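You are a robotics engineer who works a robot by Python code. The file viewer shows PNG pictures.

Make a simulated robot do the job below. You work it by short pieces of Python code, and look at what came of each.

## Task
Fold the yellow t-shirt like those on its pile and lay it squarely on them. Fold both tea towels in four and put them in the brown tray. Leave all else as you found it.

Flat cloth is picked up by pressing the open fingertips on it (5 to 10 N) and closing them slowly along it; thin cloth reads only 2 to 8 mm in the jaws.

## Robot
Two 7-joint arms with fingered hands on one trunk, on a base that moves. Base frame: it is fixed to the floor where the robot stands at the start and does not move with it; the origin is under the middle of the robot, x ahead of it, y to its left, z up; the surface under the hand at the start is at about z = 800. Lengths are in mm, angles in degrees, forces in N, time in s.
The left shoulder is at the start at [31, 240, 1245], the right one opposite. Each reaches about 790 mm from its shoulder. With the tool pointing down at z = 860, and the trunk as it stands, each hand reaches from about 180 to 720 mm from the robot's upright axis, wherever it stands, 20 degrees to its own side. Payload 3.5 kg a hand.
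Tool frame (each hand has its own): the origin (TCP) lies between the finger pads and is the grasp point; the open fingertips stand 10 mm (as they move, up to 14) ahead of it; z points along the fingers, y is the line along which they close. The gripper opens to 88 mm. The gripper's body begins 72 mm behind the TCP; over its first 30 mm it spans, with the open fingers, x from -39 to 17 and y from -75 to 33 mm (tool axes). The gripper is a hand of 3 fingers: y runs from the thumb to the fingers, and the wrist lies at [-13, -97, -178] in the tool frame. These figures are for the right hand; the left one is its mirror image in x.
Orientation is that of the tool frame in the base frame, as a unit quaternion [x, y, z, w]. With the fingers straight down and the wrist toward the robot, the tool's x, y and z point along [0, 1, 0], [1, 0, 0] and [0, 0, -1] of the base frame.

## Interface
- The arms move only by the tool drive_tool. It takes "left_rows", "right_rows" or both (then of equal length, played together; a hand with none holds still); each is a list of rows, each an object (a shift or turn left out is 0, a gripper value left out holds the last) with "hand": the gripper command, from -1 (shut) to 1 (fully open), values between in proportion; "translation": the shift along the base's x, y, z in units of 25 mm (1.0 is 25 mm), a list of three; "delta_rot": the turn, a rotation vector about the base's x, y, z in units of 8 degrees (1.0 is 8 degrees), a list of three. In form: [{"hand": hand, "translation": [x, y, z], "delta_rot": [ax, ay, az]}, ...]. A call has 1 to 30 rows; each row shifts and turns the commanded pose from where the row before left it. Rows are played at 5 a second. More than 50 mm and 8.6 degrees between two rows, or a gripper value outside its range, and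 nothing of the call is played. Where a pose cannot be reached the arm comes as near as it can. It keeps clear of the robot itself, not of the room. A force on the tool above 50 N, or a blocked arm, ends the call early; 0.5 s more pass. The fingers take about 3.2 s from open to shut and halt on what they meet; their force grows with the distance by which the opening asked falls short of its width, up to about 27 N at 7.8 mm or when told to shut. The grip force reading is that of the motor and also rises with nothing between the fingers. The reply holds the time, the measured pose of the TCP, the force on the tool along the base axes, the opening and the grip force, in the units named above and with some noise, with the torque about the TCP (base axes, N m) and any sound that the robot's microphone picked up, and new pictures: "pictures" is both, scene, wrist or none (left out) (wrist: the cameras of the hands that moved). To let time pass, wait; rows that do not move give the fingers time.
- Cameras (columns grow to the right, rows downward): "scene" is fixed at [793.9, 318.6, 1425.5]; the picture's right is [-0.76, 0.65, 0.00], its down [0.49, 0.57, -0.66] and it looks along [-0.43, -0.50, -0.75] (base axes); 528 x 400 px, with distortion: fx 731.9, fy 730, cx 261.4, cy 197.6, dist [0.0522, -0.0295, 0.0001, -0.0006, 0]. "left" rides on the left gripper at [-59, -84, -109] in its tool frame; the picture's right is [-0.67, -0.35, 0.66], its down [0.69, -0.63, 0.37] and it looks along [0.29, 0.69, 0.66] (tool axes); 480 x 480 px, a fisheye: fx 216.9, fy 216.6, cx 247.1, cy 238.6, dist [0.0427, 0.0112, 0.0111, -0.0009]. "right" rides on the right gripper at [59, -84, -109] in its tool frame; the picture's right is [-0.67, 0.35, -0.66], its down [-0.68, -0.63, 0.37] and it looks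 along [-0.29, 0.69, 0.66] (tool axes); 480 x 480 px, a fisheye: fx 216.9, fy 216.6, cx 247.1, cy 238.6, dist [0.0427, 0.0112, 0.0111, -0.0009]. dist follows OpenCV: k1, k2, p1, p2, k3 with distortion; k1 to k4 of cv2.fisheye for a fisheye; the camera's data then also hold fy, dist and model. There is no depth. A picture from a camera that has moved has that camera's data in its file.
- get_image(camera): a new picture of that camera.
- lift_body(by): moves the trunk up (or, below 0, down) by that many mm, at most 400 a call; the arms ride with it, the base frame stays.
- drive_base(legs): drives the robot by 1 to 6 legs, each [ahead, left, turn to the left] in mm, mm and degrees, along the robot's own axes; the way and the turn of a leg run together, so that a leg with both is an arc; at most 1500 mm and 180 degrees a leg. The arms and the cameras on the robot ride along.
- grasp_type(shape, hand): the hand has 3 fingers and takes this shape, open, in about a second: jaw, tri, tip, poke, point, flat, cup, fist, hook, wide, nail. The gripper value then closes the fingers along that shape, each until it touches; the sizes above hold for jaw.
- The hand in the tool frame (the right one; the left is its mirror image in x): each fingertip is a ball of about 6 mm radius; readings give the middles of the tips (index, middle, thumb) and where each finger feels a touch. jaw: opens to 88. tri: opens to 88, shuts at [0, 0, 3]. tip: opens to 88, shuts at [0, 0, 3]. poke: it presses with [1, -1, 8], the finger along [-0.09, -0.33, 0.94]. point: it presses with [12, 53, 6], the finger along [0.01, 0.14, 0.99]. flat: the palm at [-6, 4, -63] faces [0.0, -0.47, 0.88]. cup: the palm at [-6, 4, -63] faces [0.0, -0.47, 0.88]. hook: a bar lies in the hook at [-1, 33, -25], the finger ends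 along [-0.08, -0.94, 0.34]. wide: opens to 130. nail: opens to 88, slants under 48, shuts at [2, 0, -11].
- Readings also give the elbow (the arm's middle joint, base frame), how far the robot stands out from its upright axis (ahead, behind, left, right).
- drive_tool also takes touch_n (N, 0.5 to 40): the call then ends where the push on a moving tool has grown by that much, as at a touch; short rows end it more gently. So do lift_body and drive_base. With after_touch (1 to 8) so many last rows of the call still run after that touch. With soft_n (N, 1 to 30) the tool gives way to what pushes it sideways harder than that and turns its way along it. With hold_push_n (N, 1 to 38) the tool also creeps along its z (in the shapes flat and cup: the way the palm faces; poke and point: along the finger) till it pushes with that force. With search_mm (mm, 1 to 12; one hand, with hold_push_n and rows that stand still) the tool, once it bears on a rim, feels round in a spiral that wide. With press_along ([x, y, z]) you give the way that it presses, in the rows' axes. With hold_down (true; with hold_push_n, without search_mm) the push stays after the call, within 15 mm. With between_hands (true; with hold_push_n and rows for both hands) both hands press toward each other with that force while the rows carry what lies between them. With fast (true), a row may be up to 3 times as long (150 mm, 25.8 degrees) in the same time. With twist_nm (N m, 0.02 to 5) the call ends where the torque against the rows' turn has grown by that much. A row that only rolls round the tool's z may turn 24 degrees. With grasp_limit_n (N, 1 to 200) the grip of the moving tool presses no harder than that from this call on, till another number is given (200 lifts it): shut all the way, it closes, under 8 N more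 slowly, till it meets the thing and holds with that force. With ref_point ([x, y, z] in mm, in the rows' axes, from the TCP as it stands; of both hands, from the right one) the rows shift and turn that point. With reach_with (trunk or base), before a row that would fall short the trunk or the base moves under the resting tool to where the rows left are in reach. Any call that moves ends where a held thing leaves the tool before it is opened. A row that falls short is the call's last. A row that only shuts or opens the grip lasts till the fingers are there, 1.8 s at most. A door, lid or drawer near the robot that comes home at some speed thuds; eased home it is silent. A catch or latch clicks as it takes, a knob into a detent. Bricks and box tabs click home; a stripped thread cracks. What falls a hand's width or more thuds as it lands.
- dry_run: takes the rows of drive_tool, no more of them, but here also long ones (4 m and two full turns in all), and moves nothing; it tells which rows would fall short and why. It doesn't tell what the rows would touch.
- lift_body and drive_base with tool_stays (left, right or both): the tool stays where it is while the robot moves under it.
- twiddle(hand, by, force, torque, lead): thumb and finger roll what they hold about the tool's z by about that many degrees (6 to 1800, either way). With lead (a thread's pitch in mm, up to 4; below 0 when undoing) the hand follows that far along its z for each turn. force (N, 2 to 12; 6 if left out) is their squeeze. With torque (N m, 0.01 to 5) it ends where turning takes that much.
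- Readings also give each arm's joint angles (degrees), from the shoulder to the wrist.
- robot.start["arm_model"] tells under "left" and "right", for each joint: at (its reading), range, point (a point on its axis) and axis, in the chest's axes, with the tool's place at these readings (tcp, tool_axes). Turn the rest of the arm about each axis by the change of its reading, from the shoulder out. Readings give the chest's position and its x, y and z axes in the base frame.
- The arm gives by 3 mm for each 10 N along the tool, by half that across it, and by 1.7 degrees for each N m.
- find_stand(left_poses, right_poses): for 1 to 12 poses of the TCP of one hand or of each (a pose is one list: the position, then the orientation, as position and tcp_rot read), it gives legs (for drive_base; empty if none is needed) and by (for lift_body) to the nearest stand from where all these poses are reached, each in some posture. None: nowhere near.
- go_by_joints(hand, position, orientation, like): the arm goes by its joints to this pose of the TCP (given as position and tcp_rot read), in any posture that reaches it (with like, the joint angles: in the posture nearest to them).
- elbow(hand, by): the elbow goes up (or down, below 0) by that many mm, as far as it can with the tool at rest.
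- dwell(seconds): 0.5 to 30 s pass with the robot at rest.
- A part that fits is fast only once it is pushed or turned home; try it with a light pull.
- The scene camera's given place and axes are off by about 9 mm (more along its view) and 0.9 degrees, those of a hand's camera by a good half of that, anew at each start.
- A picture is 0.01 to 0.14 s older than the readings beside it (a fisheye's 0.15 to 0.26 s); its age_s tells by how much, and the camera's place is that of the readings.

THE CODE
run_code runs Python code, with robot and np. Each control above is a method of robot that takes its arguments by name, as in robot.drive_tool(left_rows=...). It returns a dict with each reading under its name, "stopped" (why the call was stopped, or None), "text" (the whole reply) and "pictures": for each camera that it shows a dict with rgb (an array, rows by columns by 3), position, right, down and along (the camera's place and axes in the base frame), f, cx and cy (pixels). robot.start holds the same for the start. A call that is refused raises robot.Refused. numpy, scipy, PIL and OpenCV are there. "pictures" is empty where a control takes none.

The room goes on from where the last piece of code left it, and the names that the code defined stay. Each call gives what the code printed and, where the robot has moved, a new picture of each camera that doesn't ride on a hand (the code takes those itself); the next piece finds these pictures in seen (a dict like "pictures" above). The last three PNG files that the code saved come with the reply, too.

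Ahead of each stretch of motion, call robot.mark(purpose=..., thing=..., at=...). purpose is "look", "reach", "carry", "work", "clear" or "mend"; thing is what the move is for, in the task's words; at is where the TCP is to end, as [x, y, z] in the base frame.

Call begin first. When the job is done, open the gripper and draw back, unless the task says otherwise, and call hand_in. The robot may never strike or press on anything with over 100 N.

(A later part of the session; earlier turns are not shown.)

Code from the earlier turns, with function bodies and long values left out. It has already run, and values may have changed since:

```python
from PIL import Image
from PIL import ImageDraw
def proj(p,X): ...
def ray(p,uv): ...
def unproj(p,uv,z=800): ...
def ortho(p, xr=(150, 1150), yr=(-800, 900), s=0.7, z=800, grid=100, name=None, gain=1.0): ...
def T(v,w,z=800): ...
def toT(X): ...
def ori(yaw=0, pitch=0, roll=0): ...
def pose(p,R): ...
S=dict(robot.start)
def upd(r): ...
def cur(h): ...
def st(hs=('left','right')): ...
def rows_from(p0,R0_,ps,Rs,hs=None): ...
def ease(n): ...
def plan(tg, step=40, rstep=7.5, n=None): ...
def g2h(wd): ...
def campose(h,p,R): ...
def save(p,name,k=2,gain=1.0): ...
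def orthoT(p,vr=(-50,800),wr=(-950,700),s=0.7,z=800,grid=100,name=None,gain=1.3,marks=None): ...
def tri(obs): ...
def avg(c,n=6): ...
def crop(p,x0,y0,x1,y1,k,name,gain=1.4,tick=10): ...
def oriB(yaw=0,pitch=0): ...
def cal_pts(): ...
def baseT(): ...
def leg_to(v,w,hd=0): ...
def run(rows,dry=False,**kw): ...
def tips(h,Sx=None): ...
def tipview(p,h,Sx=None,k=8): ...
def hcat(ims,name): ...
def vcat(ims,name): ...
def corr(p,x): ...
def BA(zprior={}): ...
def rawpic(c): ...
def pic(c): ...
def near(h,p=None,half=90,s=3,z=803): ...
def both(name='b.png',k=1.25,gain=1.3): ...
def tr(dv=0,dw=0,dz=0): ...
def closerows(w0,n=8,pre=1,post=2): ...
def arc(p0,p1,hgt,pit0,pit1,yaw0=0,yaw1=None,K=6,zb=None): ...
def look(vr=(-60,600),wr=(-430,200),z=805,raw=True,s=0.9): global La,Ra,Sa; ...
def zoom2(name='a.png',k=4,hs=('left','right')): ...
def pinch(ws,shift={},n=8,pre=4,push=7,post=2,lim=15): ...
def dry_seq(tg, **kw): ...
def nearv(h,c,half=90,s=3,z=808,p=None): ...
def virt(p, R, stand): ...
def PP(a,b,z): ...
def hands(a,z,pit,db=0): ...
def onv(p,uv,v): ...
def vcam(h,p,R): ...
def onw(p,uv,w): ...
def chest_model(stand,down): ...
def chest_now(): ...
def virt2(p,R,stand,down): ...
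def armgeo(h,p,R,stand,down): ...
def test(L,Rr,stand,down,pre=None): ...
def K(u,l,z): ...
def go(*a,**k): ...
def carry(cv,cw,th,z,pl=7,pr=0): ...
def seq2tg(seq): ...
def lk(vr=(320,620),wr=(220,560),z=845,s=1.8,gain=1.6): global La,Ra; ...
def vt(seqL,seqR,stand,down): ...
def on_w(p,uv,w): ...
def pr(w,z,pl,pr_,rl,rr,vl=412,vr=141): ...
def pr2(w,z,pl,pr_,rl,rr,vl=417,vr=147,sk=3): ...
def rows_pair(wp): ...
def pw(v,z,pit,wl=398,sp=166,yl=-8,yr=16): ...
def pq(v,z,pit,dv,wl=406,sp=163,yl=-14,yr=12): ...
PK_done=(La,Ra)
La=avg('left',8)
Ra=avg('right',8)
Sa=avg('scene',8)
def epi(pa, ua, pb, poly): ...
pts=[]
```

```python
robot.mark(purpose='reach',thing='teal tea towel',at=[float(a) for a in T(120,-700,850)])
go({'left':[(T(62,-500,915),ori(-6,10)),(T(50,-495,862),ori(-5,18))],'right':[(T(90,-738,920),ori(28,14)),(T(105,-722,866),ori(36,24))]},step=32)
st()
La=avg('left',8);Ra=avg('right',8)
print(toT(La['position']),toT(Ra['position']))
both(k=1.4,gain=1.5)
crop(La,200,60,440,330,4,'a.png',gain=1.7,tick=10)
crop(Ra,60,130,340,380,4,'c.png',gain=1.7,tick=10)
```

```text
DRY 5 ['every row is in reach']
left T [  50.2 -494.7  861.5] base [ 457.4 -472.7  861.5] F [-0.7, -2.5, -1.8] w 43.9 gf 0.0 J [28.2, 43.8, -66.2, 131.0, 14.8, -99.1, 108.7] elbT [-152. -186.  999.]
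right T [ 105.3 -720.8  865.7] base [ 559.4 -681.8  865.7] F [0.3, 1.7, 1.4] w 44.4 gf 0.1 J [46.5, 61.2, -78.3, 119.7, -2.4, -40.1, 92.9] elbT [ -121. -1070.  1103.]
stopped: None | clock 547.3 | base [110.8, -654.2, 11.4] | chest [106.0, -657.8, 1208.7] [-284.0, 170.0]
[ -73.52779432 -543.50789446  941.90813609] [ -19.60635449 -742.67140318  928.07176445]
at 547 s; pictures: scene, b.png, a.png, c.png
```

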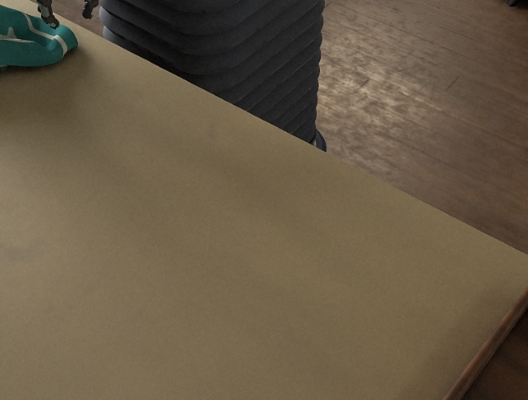

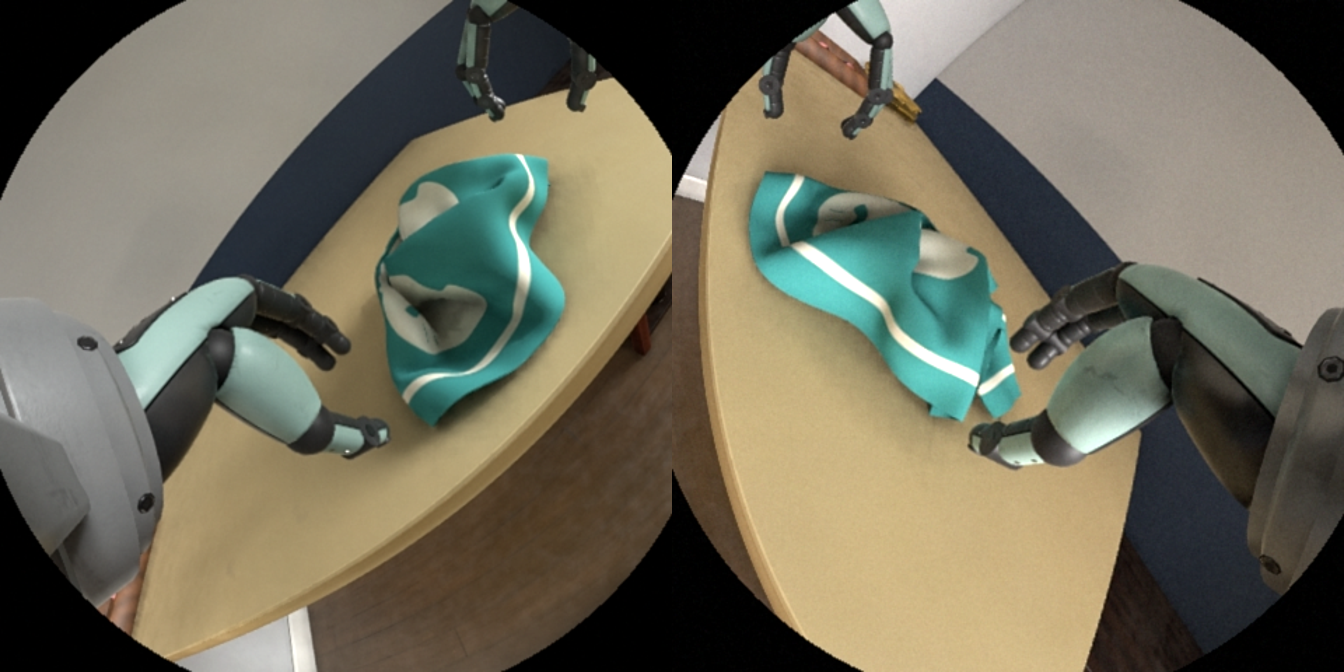

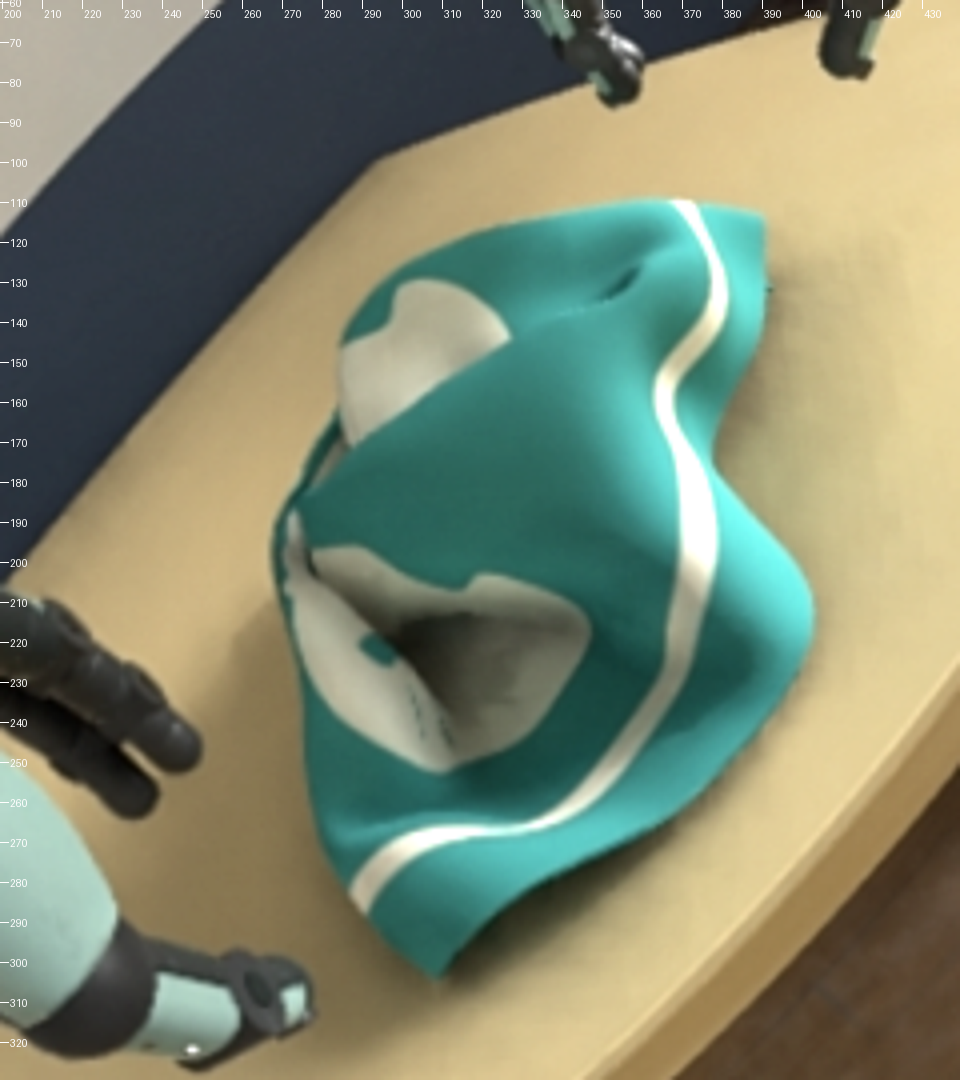

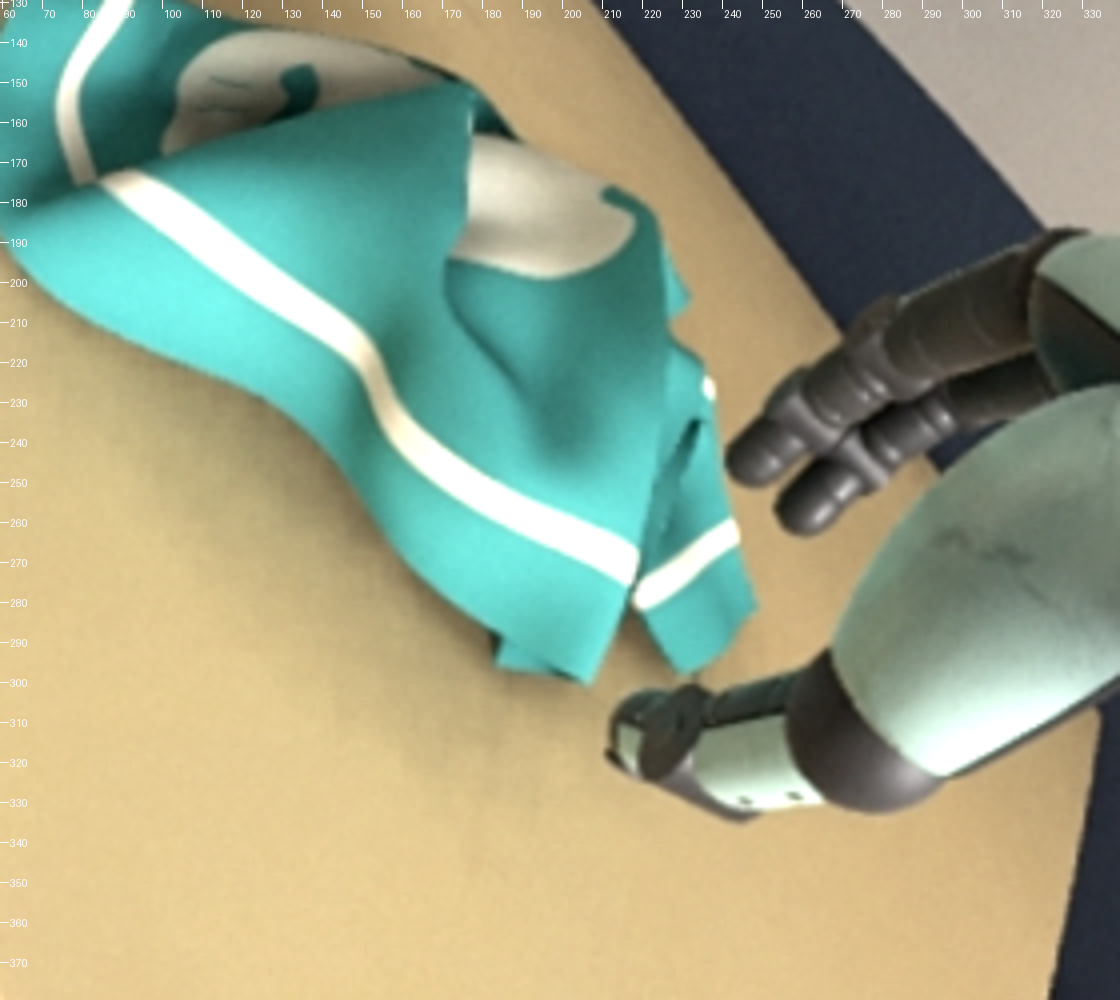

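```python
st()
crop(Ra,45,110,130,200,8,'a.png',gain=1.6,tick=10)
polyR=[(66,123),(60,135),(57,150),(57,165),(60,180),(66,195),(85,213),(110,222),(130,232),(145,248),(160,268),(183,287),(206,301)]
for ua in [(309,304),(315,292),(325,283),(337,277),(352,271),(370,262),(390,241),(403,215)]:
    b=epi(La,ua,Ra,polyR[:7]); print(ua,b[0].round(0),b[1],b[2].round(0))
polyL=[(403,205),(392,188),(378,172),(382,158),(389,143),(391,130),(391,113)]
for ub in [(206,301),(195,294),(183,287),(170,278),(160,268),(145,248),(130,232)]:
    b=epi(Ra,ub,La,polyL); print(ub,b[0].round(0),b[1],b[2].round(0))
print('tuck tip',tri([(La,(392,132)),(Ra,(183,296))]))
print('stripe R',tri([(La,(370,110)),(Ra,(218,271))]), 'stripe L',tri([(La,(289,285)),(Ra,(91,126))]))
```

```text
left T [  50.2 -494.7  861.5] base [ 457.4 -472.7  861.5] F [-0.7, -2.5, -1.8] w 43.9 gf 0.0 J [28.2, 43.8, -66.2, 131.0, 14.8, -99.1, 108.7] elbT [-152. -186.  999.]
right T [ 105.3 -720.8  865.7] base [ 559.4 -681.8  865.7] F [0.3, 1.7, 1.4] w 44.4 gf 0.1 J [46.5, 61.2, -78.3, 119.7, -2.4, -40.1, 92.9] elbT [ -121. -1070.  1103.]
stopped: None | clock 547.3 | base [110.8, -654.2, 11.4] | chest [106.0, -657.8, 1208.7] [-284.0, 170.0]
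(309, 304) [  40. -504.  808.] 0.1 [ 66. 124.]
(315, 292) [  38. -516.  815.] 0.8 [ 66. 123.]
(325, 283) [  35. -526.  819.] 0.1 [ 66. 124.]
(337, 277) [  33. -536.  817.] 0.1 [ 63. 130.]
(352, 271) [  31. -546.  811.] 0.1 [ 59. 140.]
(370, 262) [  34. -562.  798.] 0.0 [ 57. 163.]
(390, 241) [  35. -584.  799.] 1.2 [ 60. 179.]
(403, 215) [  29. -602.  814.] 0.6 [ 60. 179.]
(206, 301) [ 125. -716.  817.] 0.2 [391. 113.]
(195, 294) [ 120. -707.  815.] 0.1 [391. 119.]
(183, 287) [ 115. -698.  811.] 0.1 [391. 128.]
(170, 278) [ 112. -685.  805.] 0.0 [390. 139.]
(160, 268) [ 113. -671.  799.] 0.0 [385. 152.]
(145, 248) [ 102. -652.  801.] 0.0 [381. 163.]
(130, 232) [  91. -637.  804.] 0.3 [379. 173.]
tuck tip (array([ 122.47270177, -701.76974542,  800.44873833]), [0.5, 0.5])
stripe R (array([ 134.53589455, -699.50117916,  835.88943064]), [0.6, 0.6]) stripe L (array([  67.69675342, -499.54629109,  814.14050797]), [0.5, 0.5])
at 547 s; pictures: a.png
```

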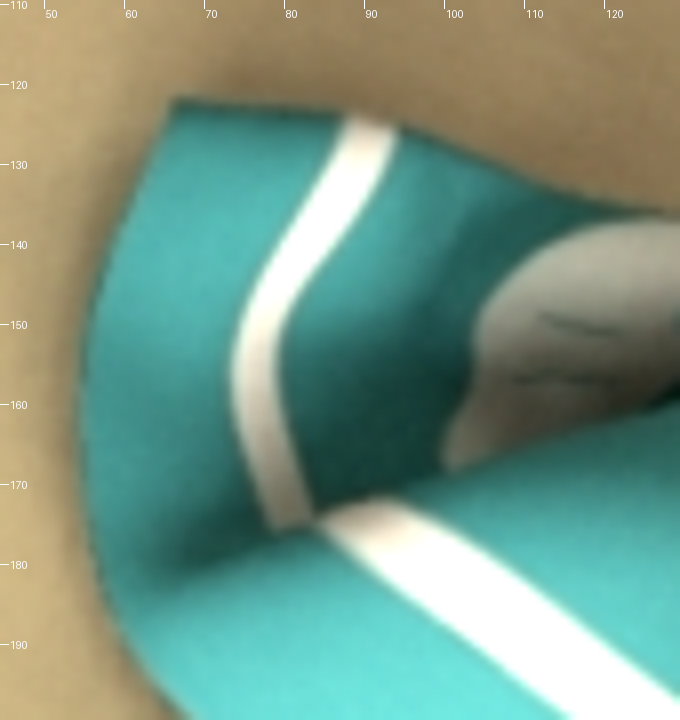

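```python
st()
```

```text
left T [  50.2 -494.7  861.5] base [ 457.4 -472.7  861.5] F [-0.7, -2.5, -1.8] w 43.9 gf 0.0 J [28.2, 43.8, -66.2, 131.0, 14.8, -99.1, 108.7] elbT [-152. -186.  999.]
right T [ 105.3 -720.8  865.7] base [ 559.4 -681.8  865.7] F [0.3, 1.7, 1.4] w 44.4 gf 0.1 J [46.5, 61.2, -78.3, 119.7, -2.4, -40.1, 92.9] elbT [ -121. -1070.  1103.]
stopped: None | clock 547.3 | base [110.8, -654.2, 11.4] | chest [106.0, -657.8, 1208.7] [-284.0, 170.0]
at 547 s; pictures: none, as the robot has not moved
```

```python
both('b.png',k=1.6,gain=1.5)
La=avg('left',5);Ra=avg('right',5);Sa=avg('scene',5)
hcat([orthoT(q,vr=(-20,280),wr=(-780,-440),s=2.2,z=815,grid=20,gain=1.5,marks=list(toT(tips('left')))+list(toT(tips('right')))) for q in (La,Ra)],'a.png')
Image.fromarray(np.clip(Sa['rgb']*1.3,0,255).astype(np.uint8)).resize((1056,800),Image.BICUBIC).save('c.png')
```

```text
at 547 s; pictures: b.png, a.png, c.png
```

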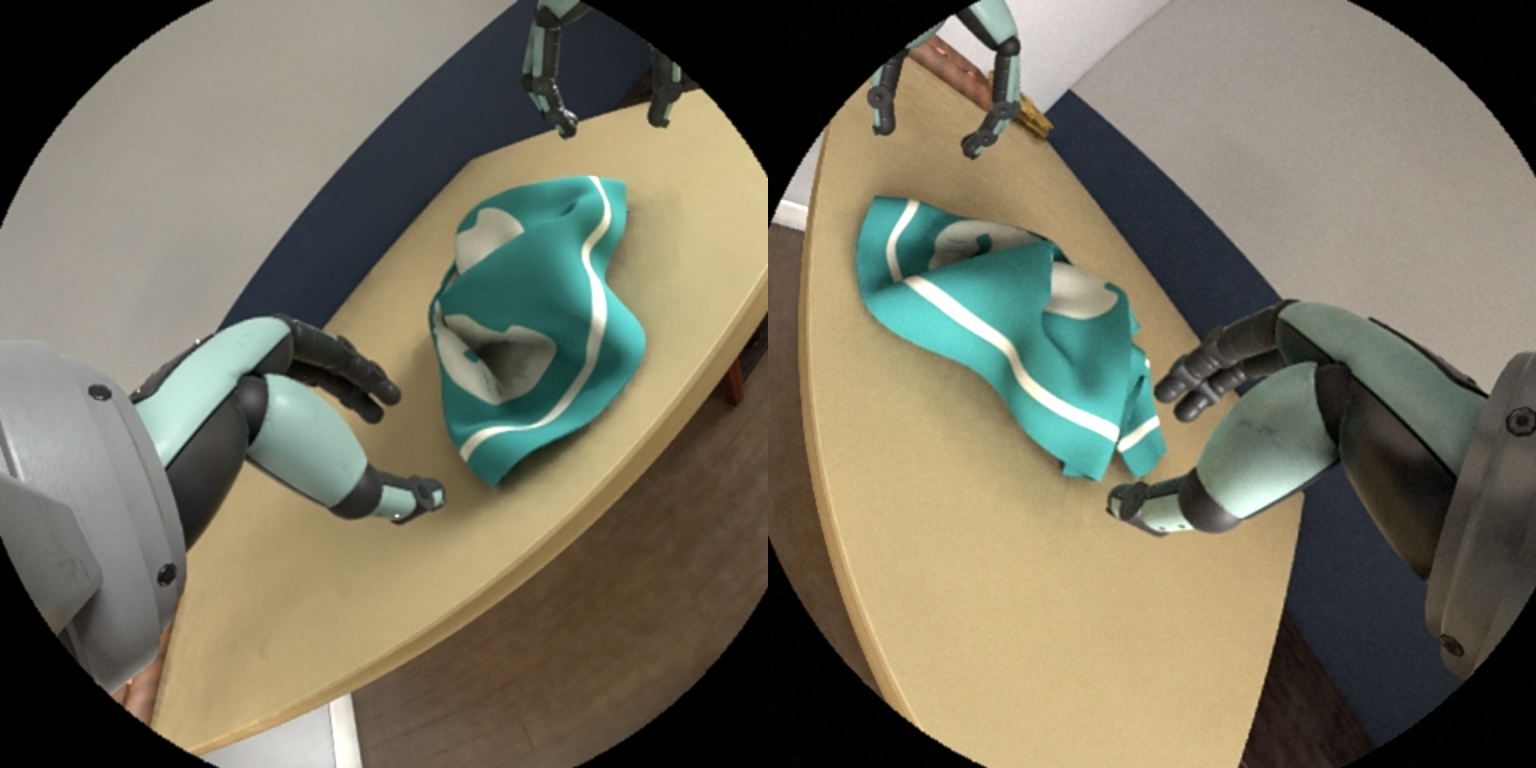

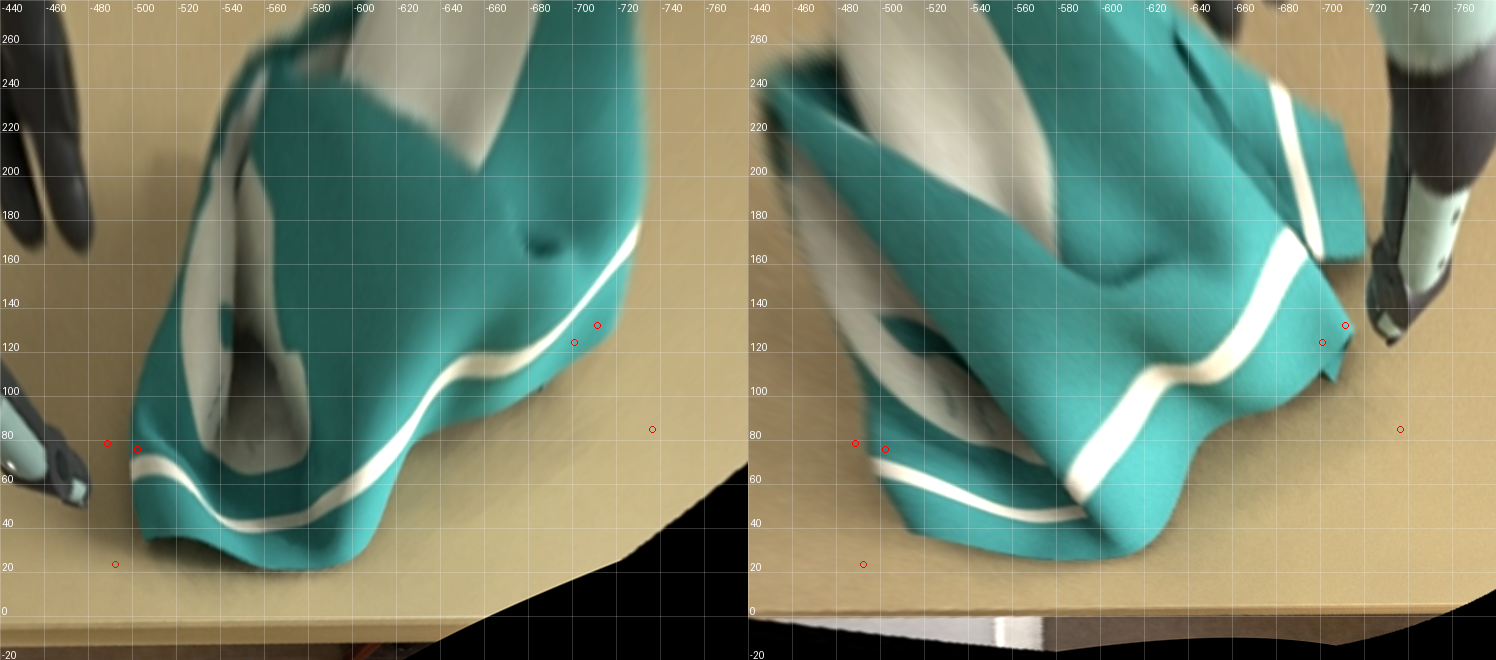

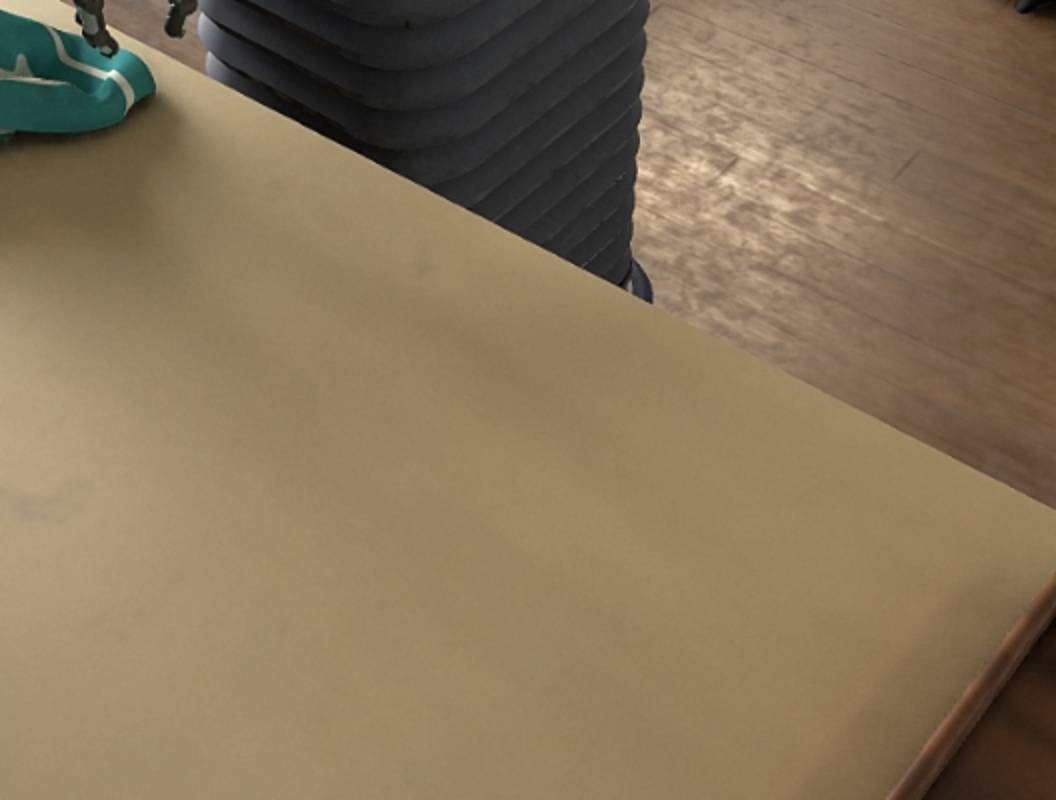

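```python
La=avg('left',10);Ra=avg('right',10)
crop(La,255,170,375,320,7,'a.png',gain=1.8)
crop(Ra,150,200,260,315,8,'b.png',gain=1.6)
crop(Sa,0,0,110,85,9,'c.png',gain=1.8)
print(toT(La['position']),toT(Ra['position']))
print(toT(tips('left')),toT(tips('right')))
```

```text
[ -73.52779432 -543.50789446  941.90813609] [ -19.60635449 -742.67140318  928.07176445]
[[  75.84083698 -502.49092624  867.60263433]
 [  78.48957141 -488.88189788  866.64945378]
 [  23.52561485 -492.43634041  849.90820478]] [[ 124.22731719 -700.95922277  874.63928874]
 [ 132.10672225 -711.42536335  874.97822439]
 [  84.56527907 -736.42606421  851.95744818]]
at 547 s; pictures: a.png, b.png, c.png
```

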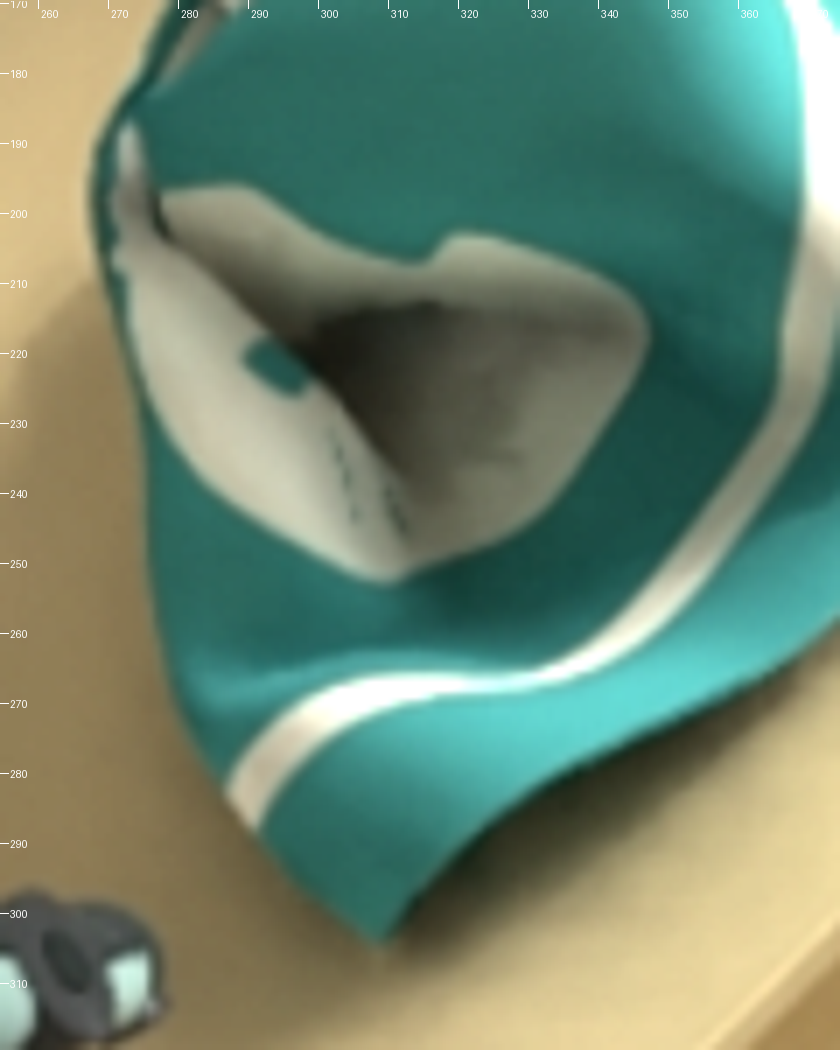

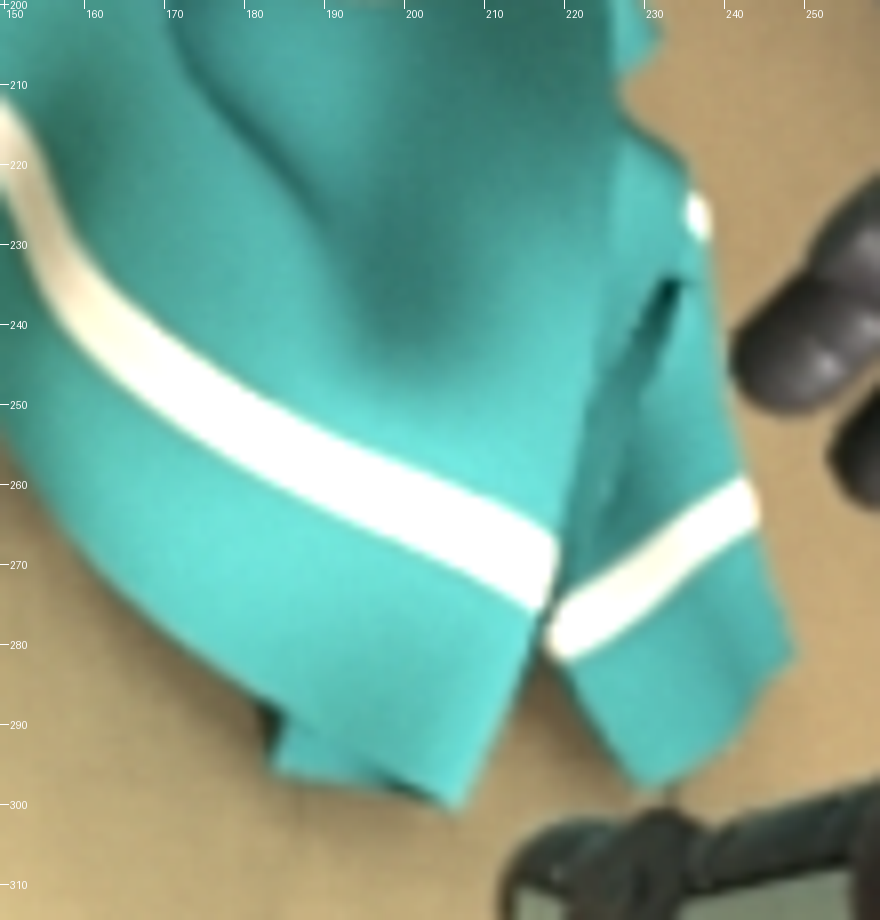

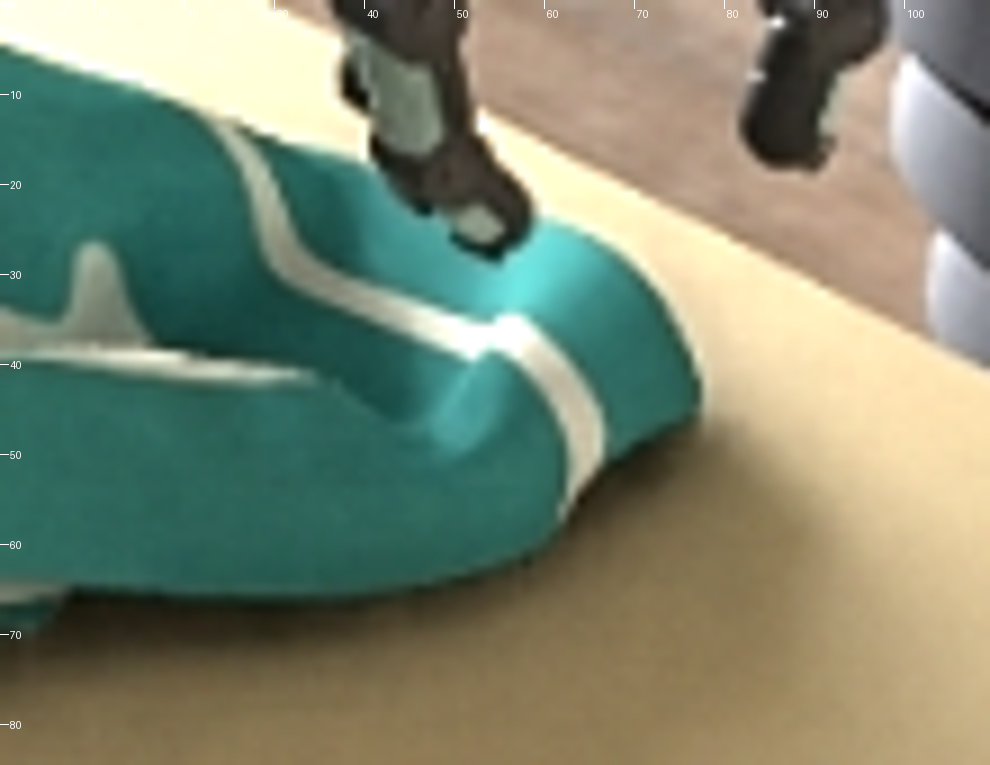

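```python
print(S['left_fingertips'],S['right_fingertips'])
def thumb_pose(tv,tw,tz,yaw,pit,o,zt=4.0):
    R=ori(yaw,pit); return (T(tv,tw,tz)-R.apply([0,-(o/2+6.2),zt]),R)
L0=thumb_pose(20,-523,809,-3,38,66); R0_=thumb_pose(117-15*np.cos(np.radians(36)),-701-15*np.sin(np.radians(36)),808,36,40,66)
print(toT(L0[0]),toT(R0_[0]))
Lm=thumb_pose(18,-512,828,-4,30,56); Rm=thumb_pose(94,-721,828,36,33,56)
go({'left':[Lm,L0],'right':[Rm,R0_]},grip={'left':66,'right':66},step=12,dry=True)
```

```text
[[-5.3, 26.9, 2.3], [8.5, 27.9, 3.6], [-0.2, -29.0, 2.8]] [[4.8, 28.3, 2.8], [-8.3, 28.6, 2.6], [-0.4, -29.3, 2.0]]
[  48.38841691 -524.48777389  836.28597285] [ 127.07856522 -693.67749374  836.26145207]
DRY 4 ['every row is in reach']
at 547 s; pictures: scene
```

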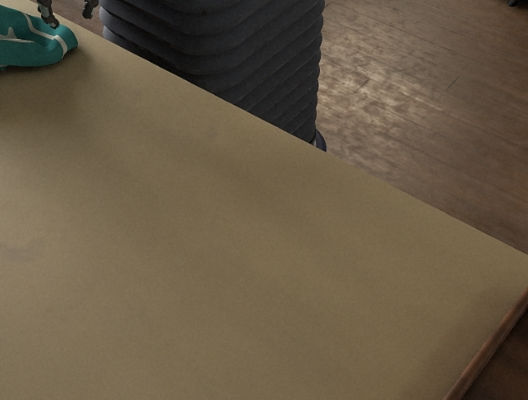

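```python
def thumb_pose(tv,tw,tz,yaw,pit,o,zt=2.0):
    R=ori(yaw,pit); return (T(tv,tw,tz)-R.apply([0,-(o/2+7),zt]),R)
c36,s36=np.cos(np.radians(36)),np.sin(np.radians(36))
L0=thumb_pose(20,-523,809,-3,38,66); R0_=thumb_pose(117-15*c36,-701-15*s36,808.5,36,40,66)
Lm=thumb_pose(17,-514,828,-4,30,56); Rm=thumb_pose(94,-721,828,36,33,56)
robot.mark(purpose='reach',thing='teal tea towel',at=[float(a) for a in R0_[0]])
go({'left':[Lm,L0],'right':[Rm,R0_]},grip={'left':66,'right':66},n=6)
st(); print(toT(tips('left')).round(1),toT(tips('right')).round(1))
La=avg('left',6);Ra=avg('right',6)
crop(La,170,120,400,380,4,'a.png',gain=1.8)
crop(Ra,100,140,330,400,4,'c.png',gain=1.6)
both(k=1.3,gain=1.5)
```

```text
DRY 6 ['every row is in reach']
left T [  49.9 -524.8  835.7] base [ 463.5 -502.1  835.7] F [-6.0, -0.1, -0.5] w 65.7 gf 0.2 J [24.6, 35.3, -77.8, 117.6, -19.2, -98.1, 122.0] elbT [-171. -221.  965.]
right T [ 128.2 -693.   836.3] base [ 575.9 -649.8  836.3] F [-0.9, 0.7, 0.1] w 65.5 gf 0.0 J [26.4, 47.0, -61.1, 105.2, -43.8, -25.8, 104.7] elbT [ -174. -1036.  1008.]
stopped: None | clock 548.9 | base [110.9, -654.2, 11.4] | chest [105.7, -657.9, 1209.2] [-284.0, 170.0]
[[  82.1 -532.1  857.7]
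 [  83.7 -517.4  857.3]
 [  19.3 -522.8  809.4]] [[ 149.8 -670.8  858.1]
 [ 158.3 -682.   858.5]
 [ 104.4 -710.6  809.8]]
at 549 s; pictures: scene, a.png, c.png, b.png
```

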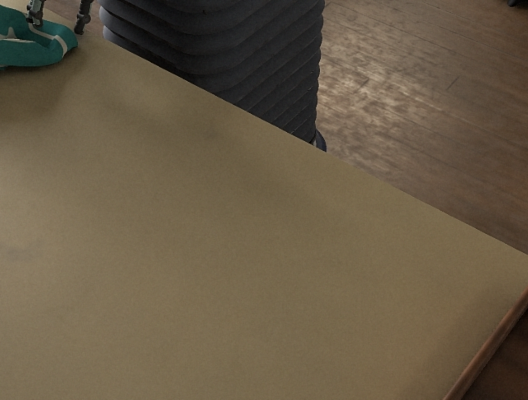

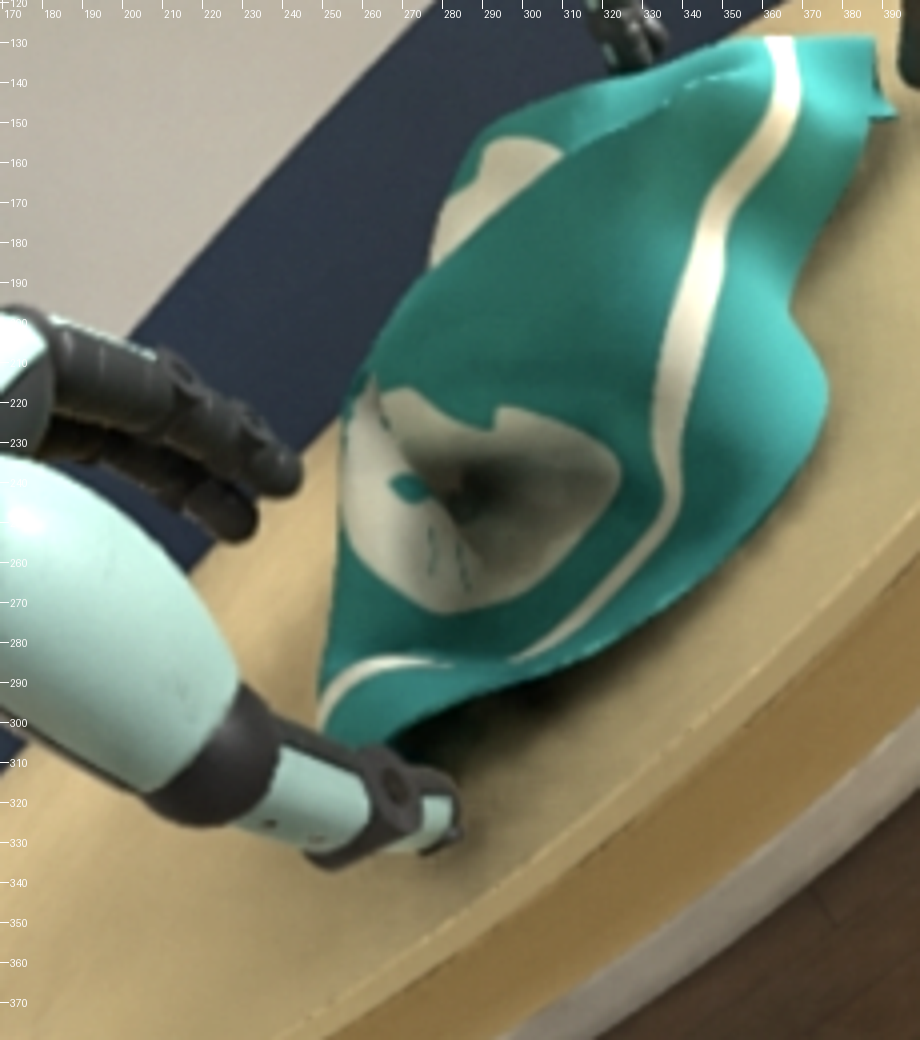

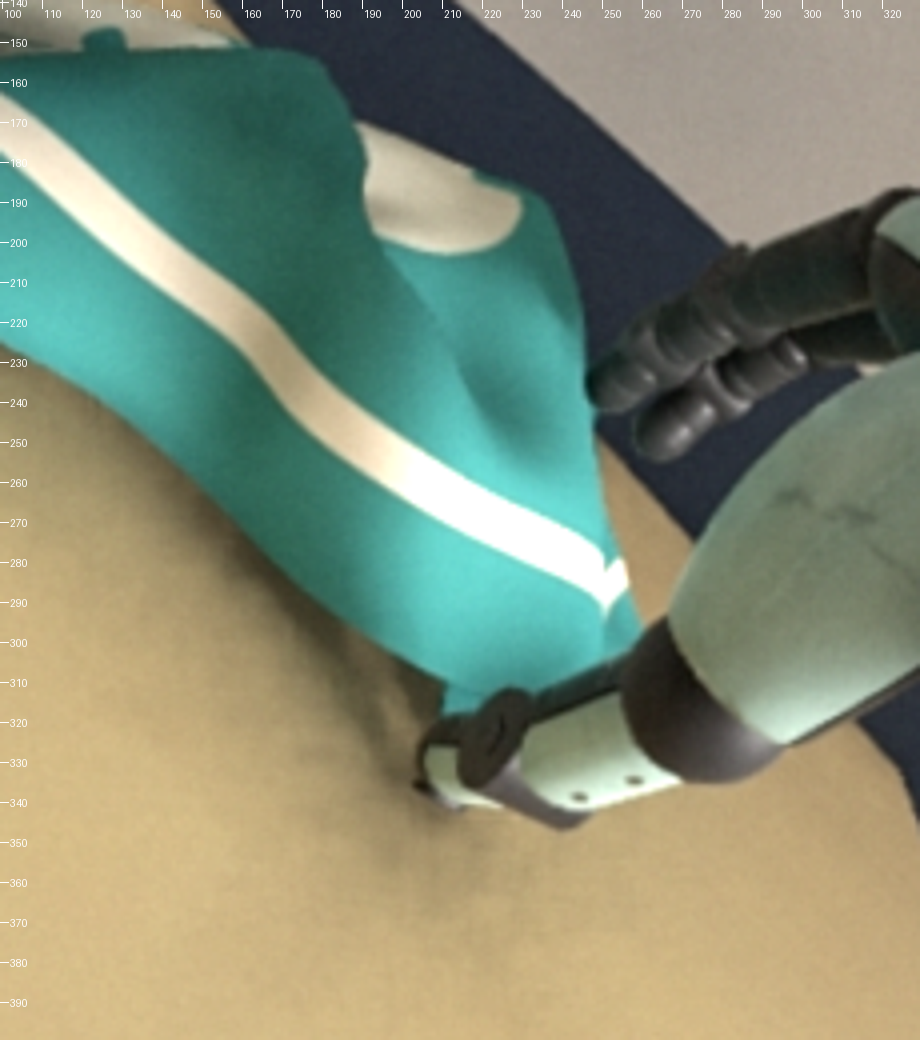

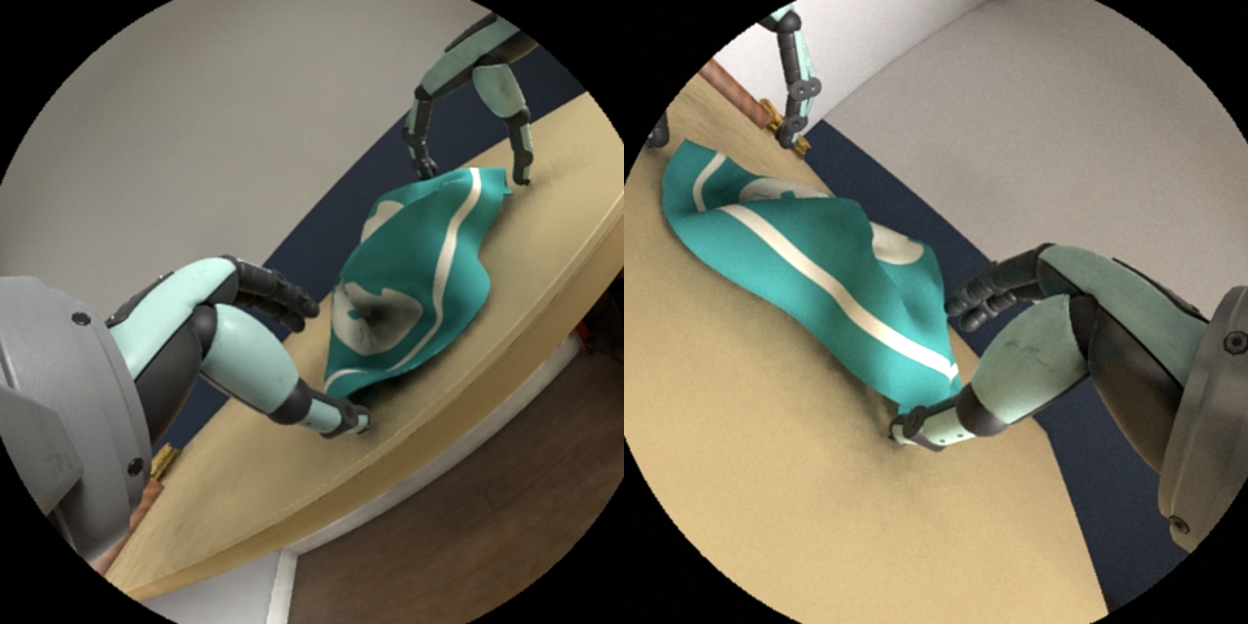

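```python
def ov(p,x0,y0,x1,y1,k,pts,gain=1.7):
    a=np.clip(p['rgb'][y0:y1,x0:x1]*gain,0,255).astype(np.uint8)
    I=Image.fromarray(a).resize(((x1-x0)*k,(y1-y0)*k),Image.BICUBIC);D=ImageDraw.Draw(I,'RGBA')
    for x in range(-(-x0//10)*10,x1,10): c=(x-x0+.5)*k;D.line([(c,0),(c,8)],fill='white');D.text((c+2,8),str(x),fill='white')
    for y in range(-(-y0//10)*10,y1,10): c=(y-y0+.5)*k;D.line([(0,c),(8,c)],fill='white');D.text((10,c-5),str(y),fill='white')
    for X,col in pts:
        u=np.array(proj(p,[T(*X)])).reshape(-1)[:2]; cx,cy=(u[0]-x0+.5)*k,(u[1]-y0+.5)*k; D.ellipse([cx-4,cy-4,cx+4,cy+4],outline=col,width=2)
    return I
rimR=[(102,-652,801),(112,-685,805),(115,-698,811),(120,-707,815),(125,-716,817),(122,-702,800),(134,-700,836)]
pathR=[(104.4+d*c36,-710.6+d*s36,807) for d in (0,8,16,24)]
pts=[(x,'red') for x in rimR]+[(x,'yellow') for x in pathR]+[(x,'blue') for x in toT(tips('right'))]
hcat([ov(Ra,165,255,275,350,7,pts),ov(La,340,100,420,170,9,pts)],'a.png')
rimL=[(40,-504,805),(38,-516,815),(35,-526,819),(33,-536,817),(31,-546,811)]
pathL=[(19.3+d,-523,808) for d in (0,8,16,24)]
pts=[(x,'red') for x in rimL]+[(x,'yellow') for x in pathL]+[(x,'blue') for x in toT(tips('left'))]
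Sa=avg('scene',6)
hcat([ov(La,230,260,330,345,6,pts,2.2),ov(Ra,10,80,90,160,6,pts),ov(Sa,40,0,100,70,7,pts,2.0)],'b.png')
```

```text
at 549 s; pictures: a.png, b.png
```

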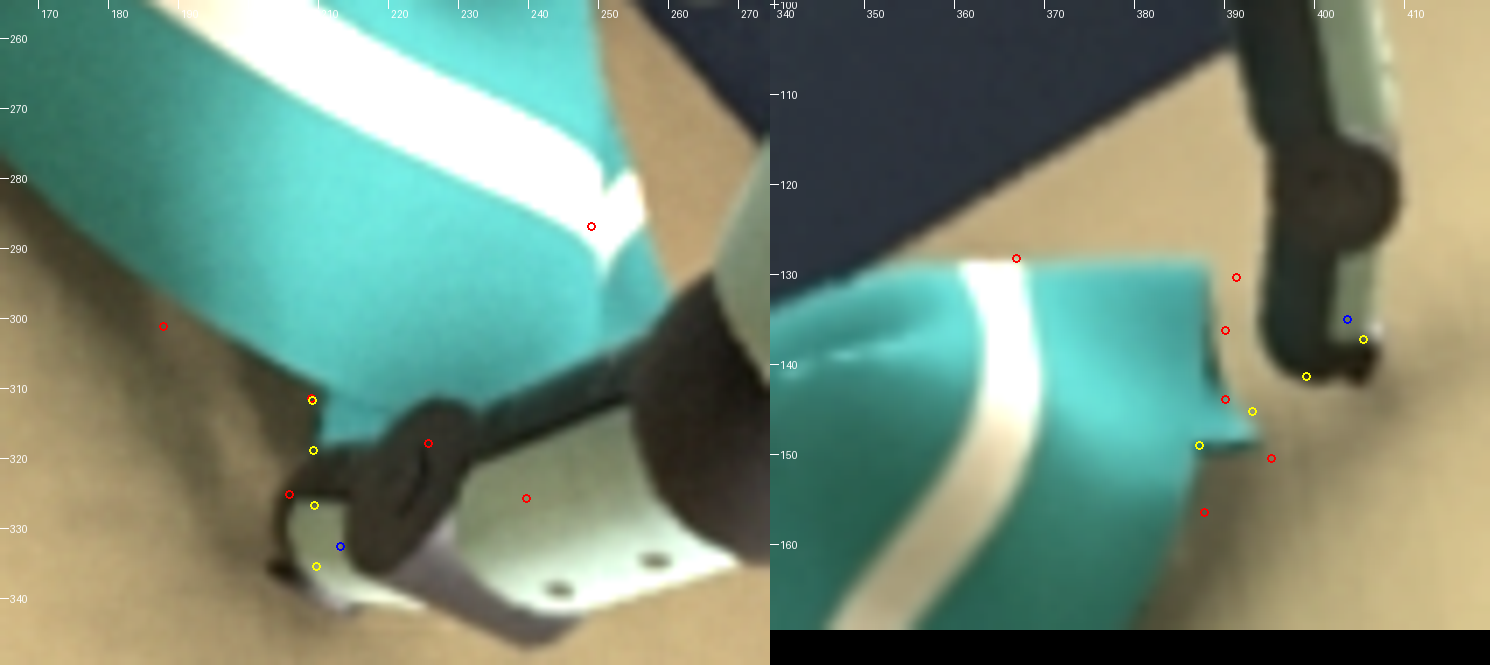

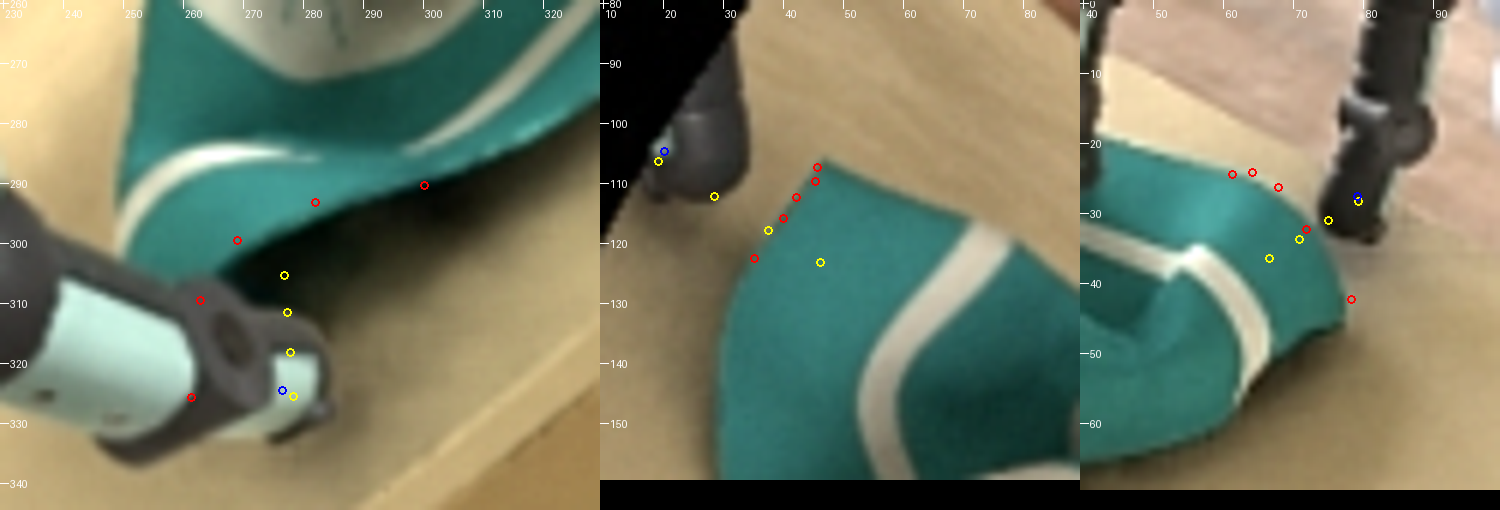

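```python
hcat([ov(PK_done[1],190,280,300,360,6,[]),ov(Ra,190,280,300,360,6,[])],'a.png')
def in_tool(h,p,uv,x):
    pos,R=cur(h); c=R.inv().apply(p['position']-pos); d=R.inv().apply(ray(p,[uv])[0]); t=(x-c[0])/d[0]; return (c+d*t).round(1)
for nm,uv,x in [('disc',(222.5,324),7),('tip',(212,331),0),('link',(245,325),3),('knuckle',(272,313),3)]: print(nm,in_tool('right',Ra,uv,x))
X,e=tri([(Ra,(222.5,324)),(La,(403,121.5))]); print(X,e)
print(S['right_fingertips'])
```

```text
disc [  7.  -40.1 -17. ]
tip [  0.  -38.8   2.9]
link [  3.  -39.3 -28.7]
knuckle [  3.  -35.1 -43.3]
[  92.60221847 -711.61229564  822.59581156] [0.1, 0.1]
[[5.3, 37.4, 2.8], [-8.7, 37.9, 2.7], [-0.3, -39.7, 1.4]]
at 549 s; pictures: a.png
```

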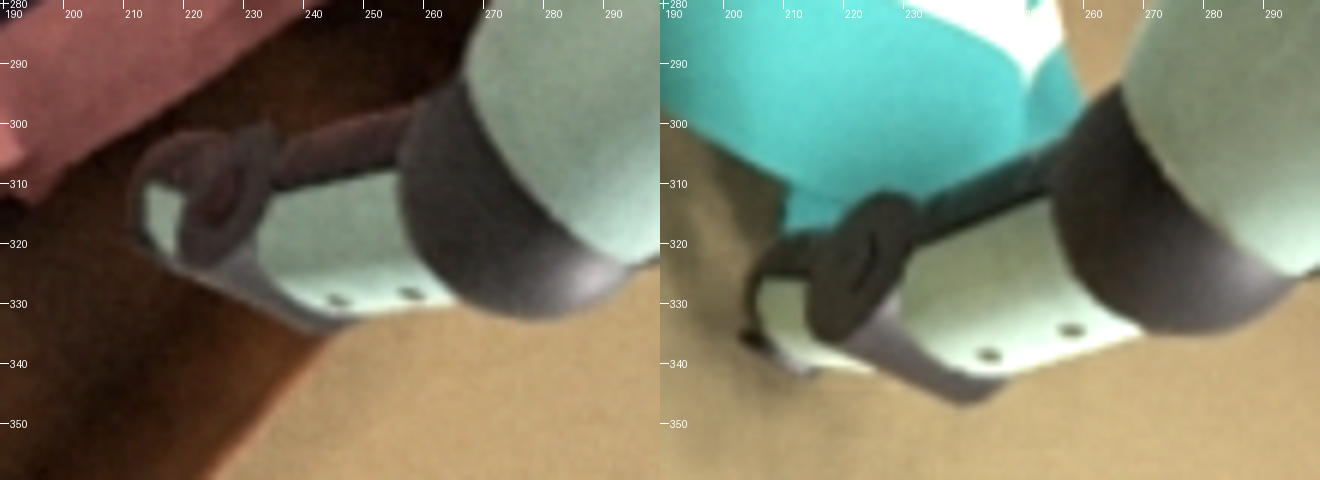

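```python
def seq_rows(h,poses,ops):
    rs=rows_from(*cur(h),[p for p,R in poses],[R for p,R in poses])
    for r_,o in zip(rs,ops): r_['hand']=g2h(o)
    return rs
ops=[62,58,54,49,44,39]
Lp=[thumb_pose(v_,-523,z_,-3,38,o) for (v_,z_),o in zip([(24,808),(28,807.5),(32,807.5),(35,808.5),(38,810),(41,812)],ops)]
Rp=[thumb_pose(117+d*c36,-701+d*s36,z_,36,40,o) for (d,z_),o in zip([(-12,807),(-7,806.3),(-3,806.5),(-1,810),(1,814),(4,818)],ops)]
rows={'left':seq_rows('left',Lp,ops),'right':seq_rows('right',Rp,ops)}
r=run(rows,dry=True); assert 'every row is in reach' in r['text']
run(rows,grasp_limit_n=15); st(); print(toT(tips('left')).round(1),toT(tips('right')).round(1))
La=avg('left',6);Ra=avg('right',6);Sa=avg('scene',6)
hcat([ov(Ra,165,215,295,345,6,[]),ov(La,310,70,420,180,7,[])],'a.png')
hcat([ov(La,200,215,330,345,5,[],2.2),ov(Ra,10,60,110,170,5,[]),ov(Sa,30,0,100,70,6,[],2.0)],'b.png')
```

```text
DRY 6 ['every row is in reach']
left T [  61.3 -523.4  830. ] base [ 474.4 -498.3  830. ] F [-7.9, -3.1, -2.5] w 38.5 gf 0.0 J [25.6, 35.3, -77.7, 115.2, -19.9, -96.2, 123.0] elbT [-166. -222.  967.]
right T [ 135.4 -686.9  836.1] base [ 581.6 -642.3  836.1] F [-0.7, 2.2, -1.8] w 34.5 gf 0.0 J [28.0, 46.0, -62.0, 103.8, -43.2, -26.1, 104.9] elbT [ -166. -1030.  1008.]
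stopped: None | clock 550.5 | base [110.9, -654.2, 11.4] | chest [105.9, -657.8, 1208.9] [-284.0, 170.0]
[[  83.2 -529.7  842.5]
 [  84.1 -515.7  844.6]
 [  42.1 -522.2  812.2]] [[ 149.7 -670.5  848.3]
 [ 157.8 -681.7  849.2]
 [ 122.1 -696.6  819.5]]
at 551 s; pictures: scene, a.png, b.png
```

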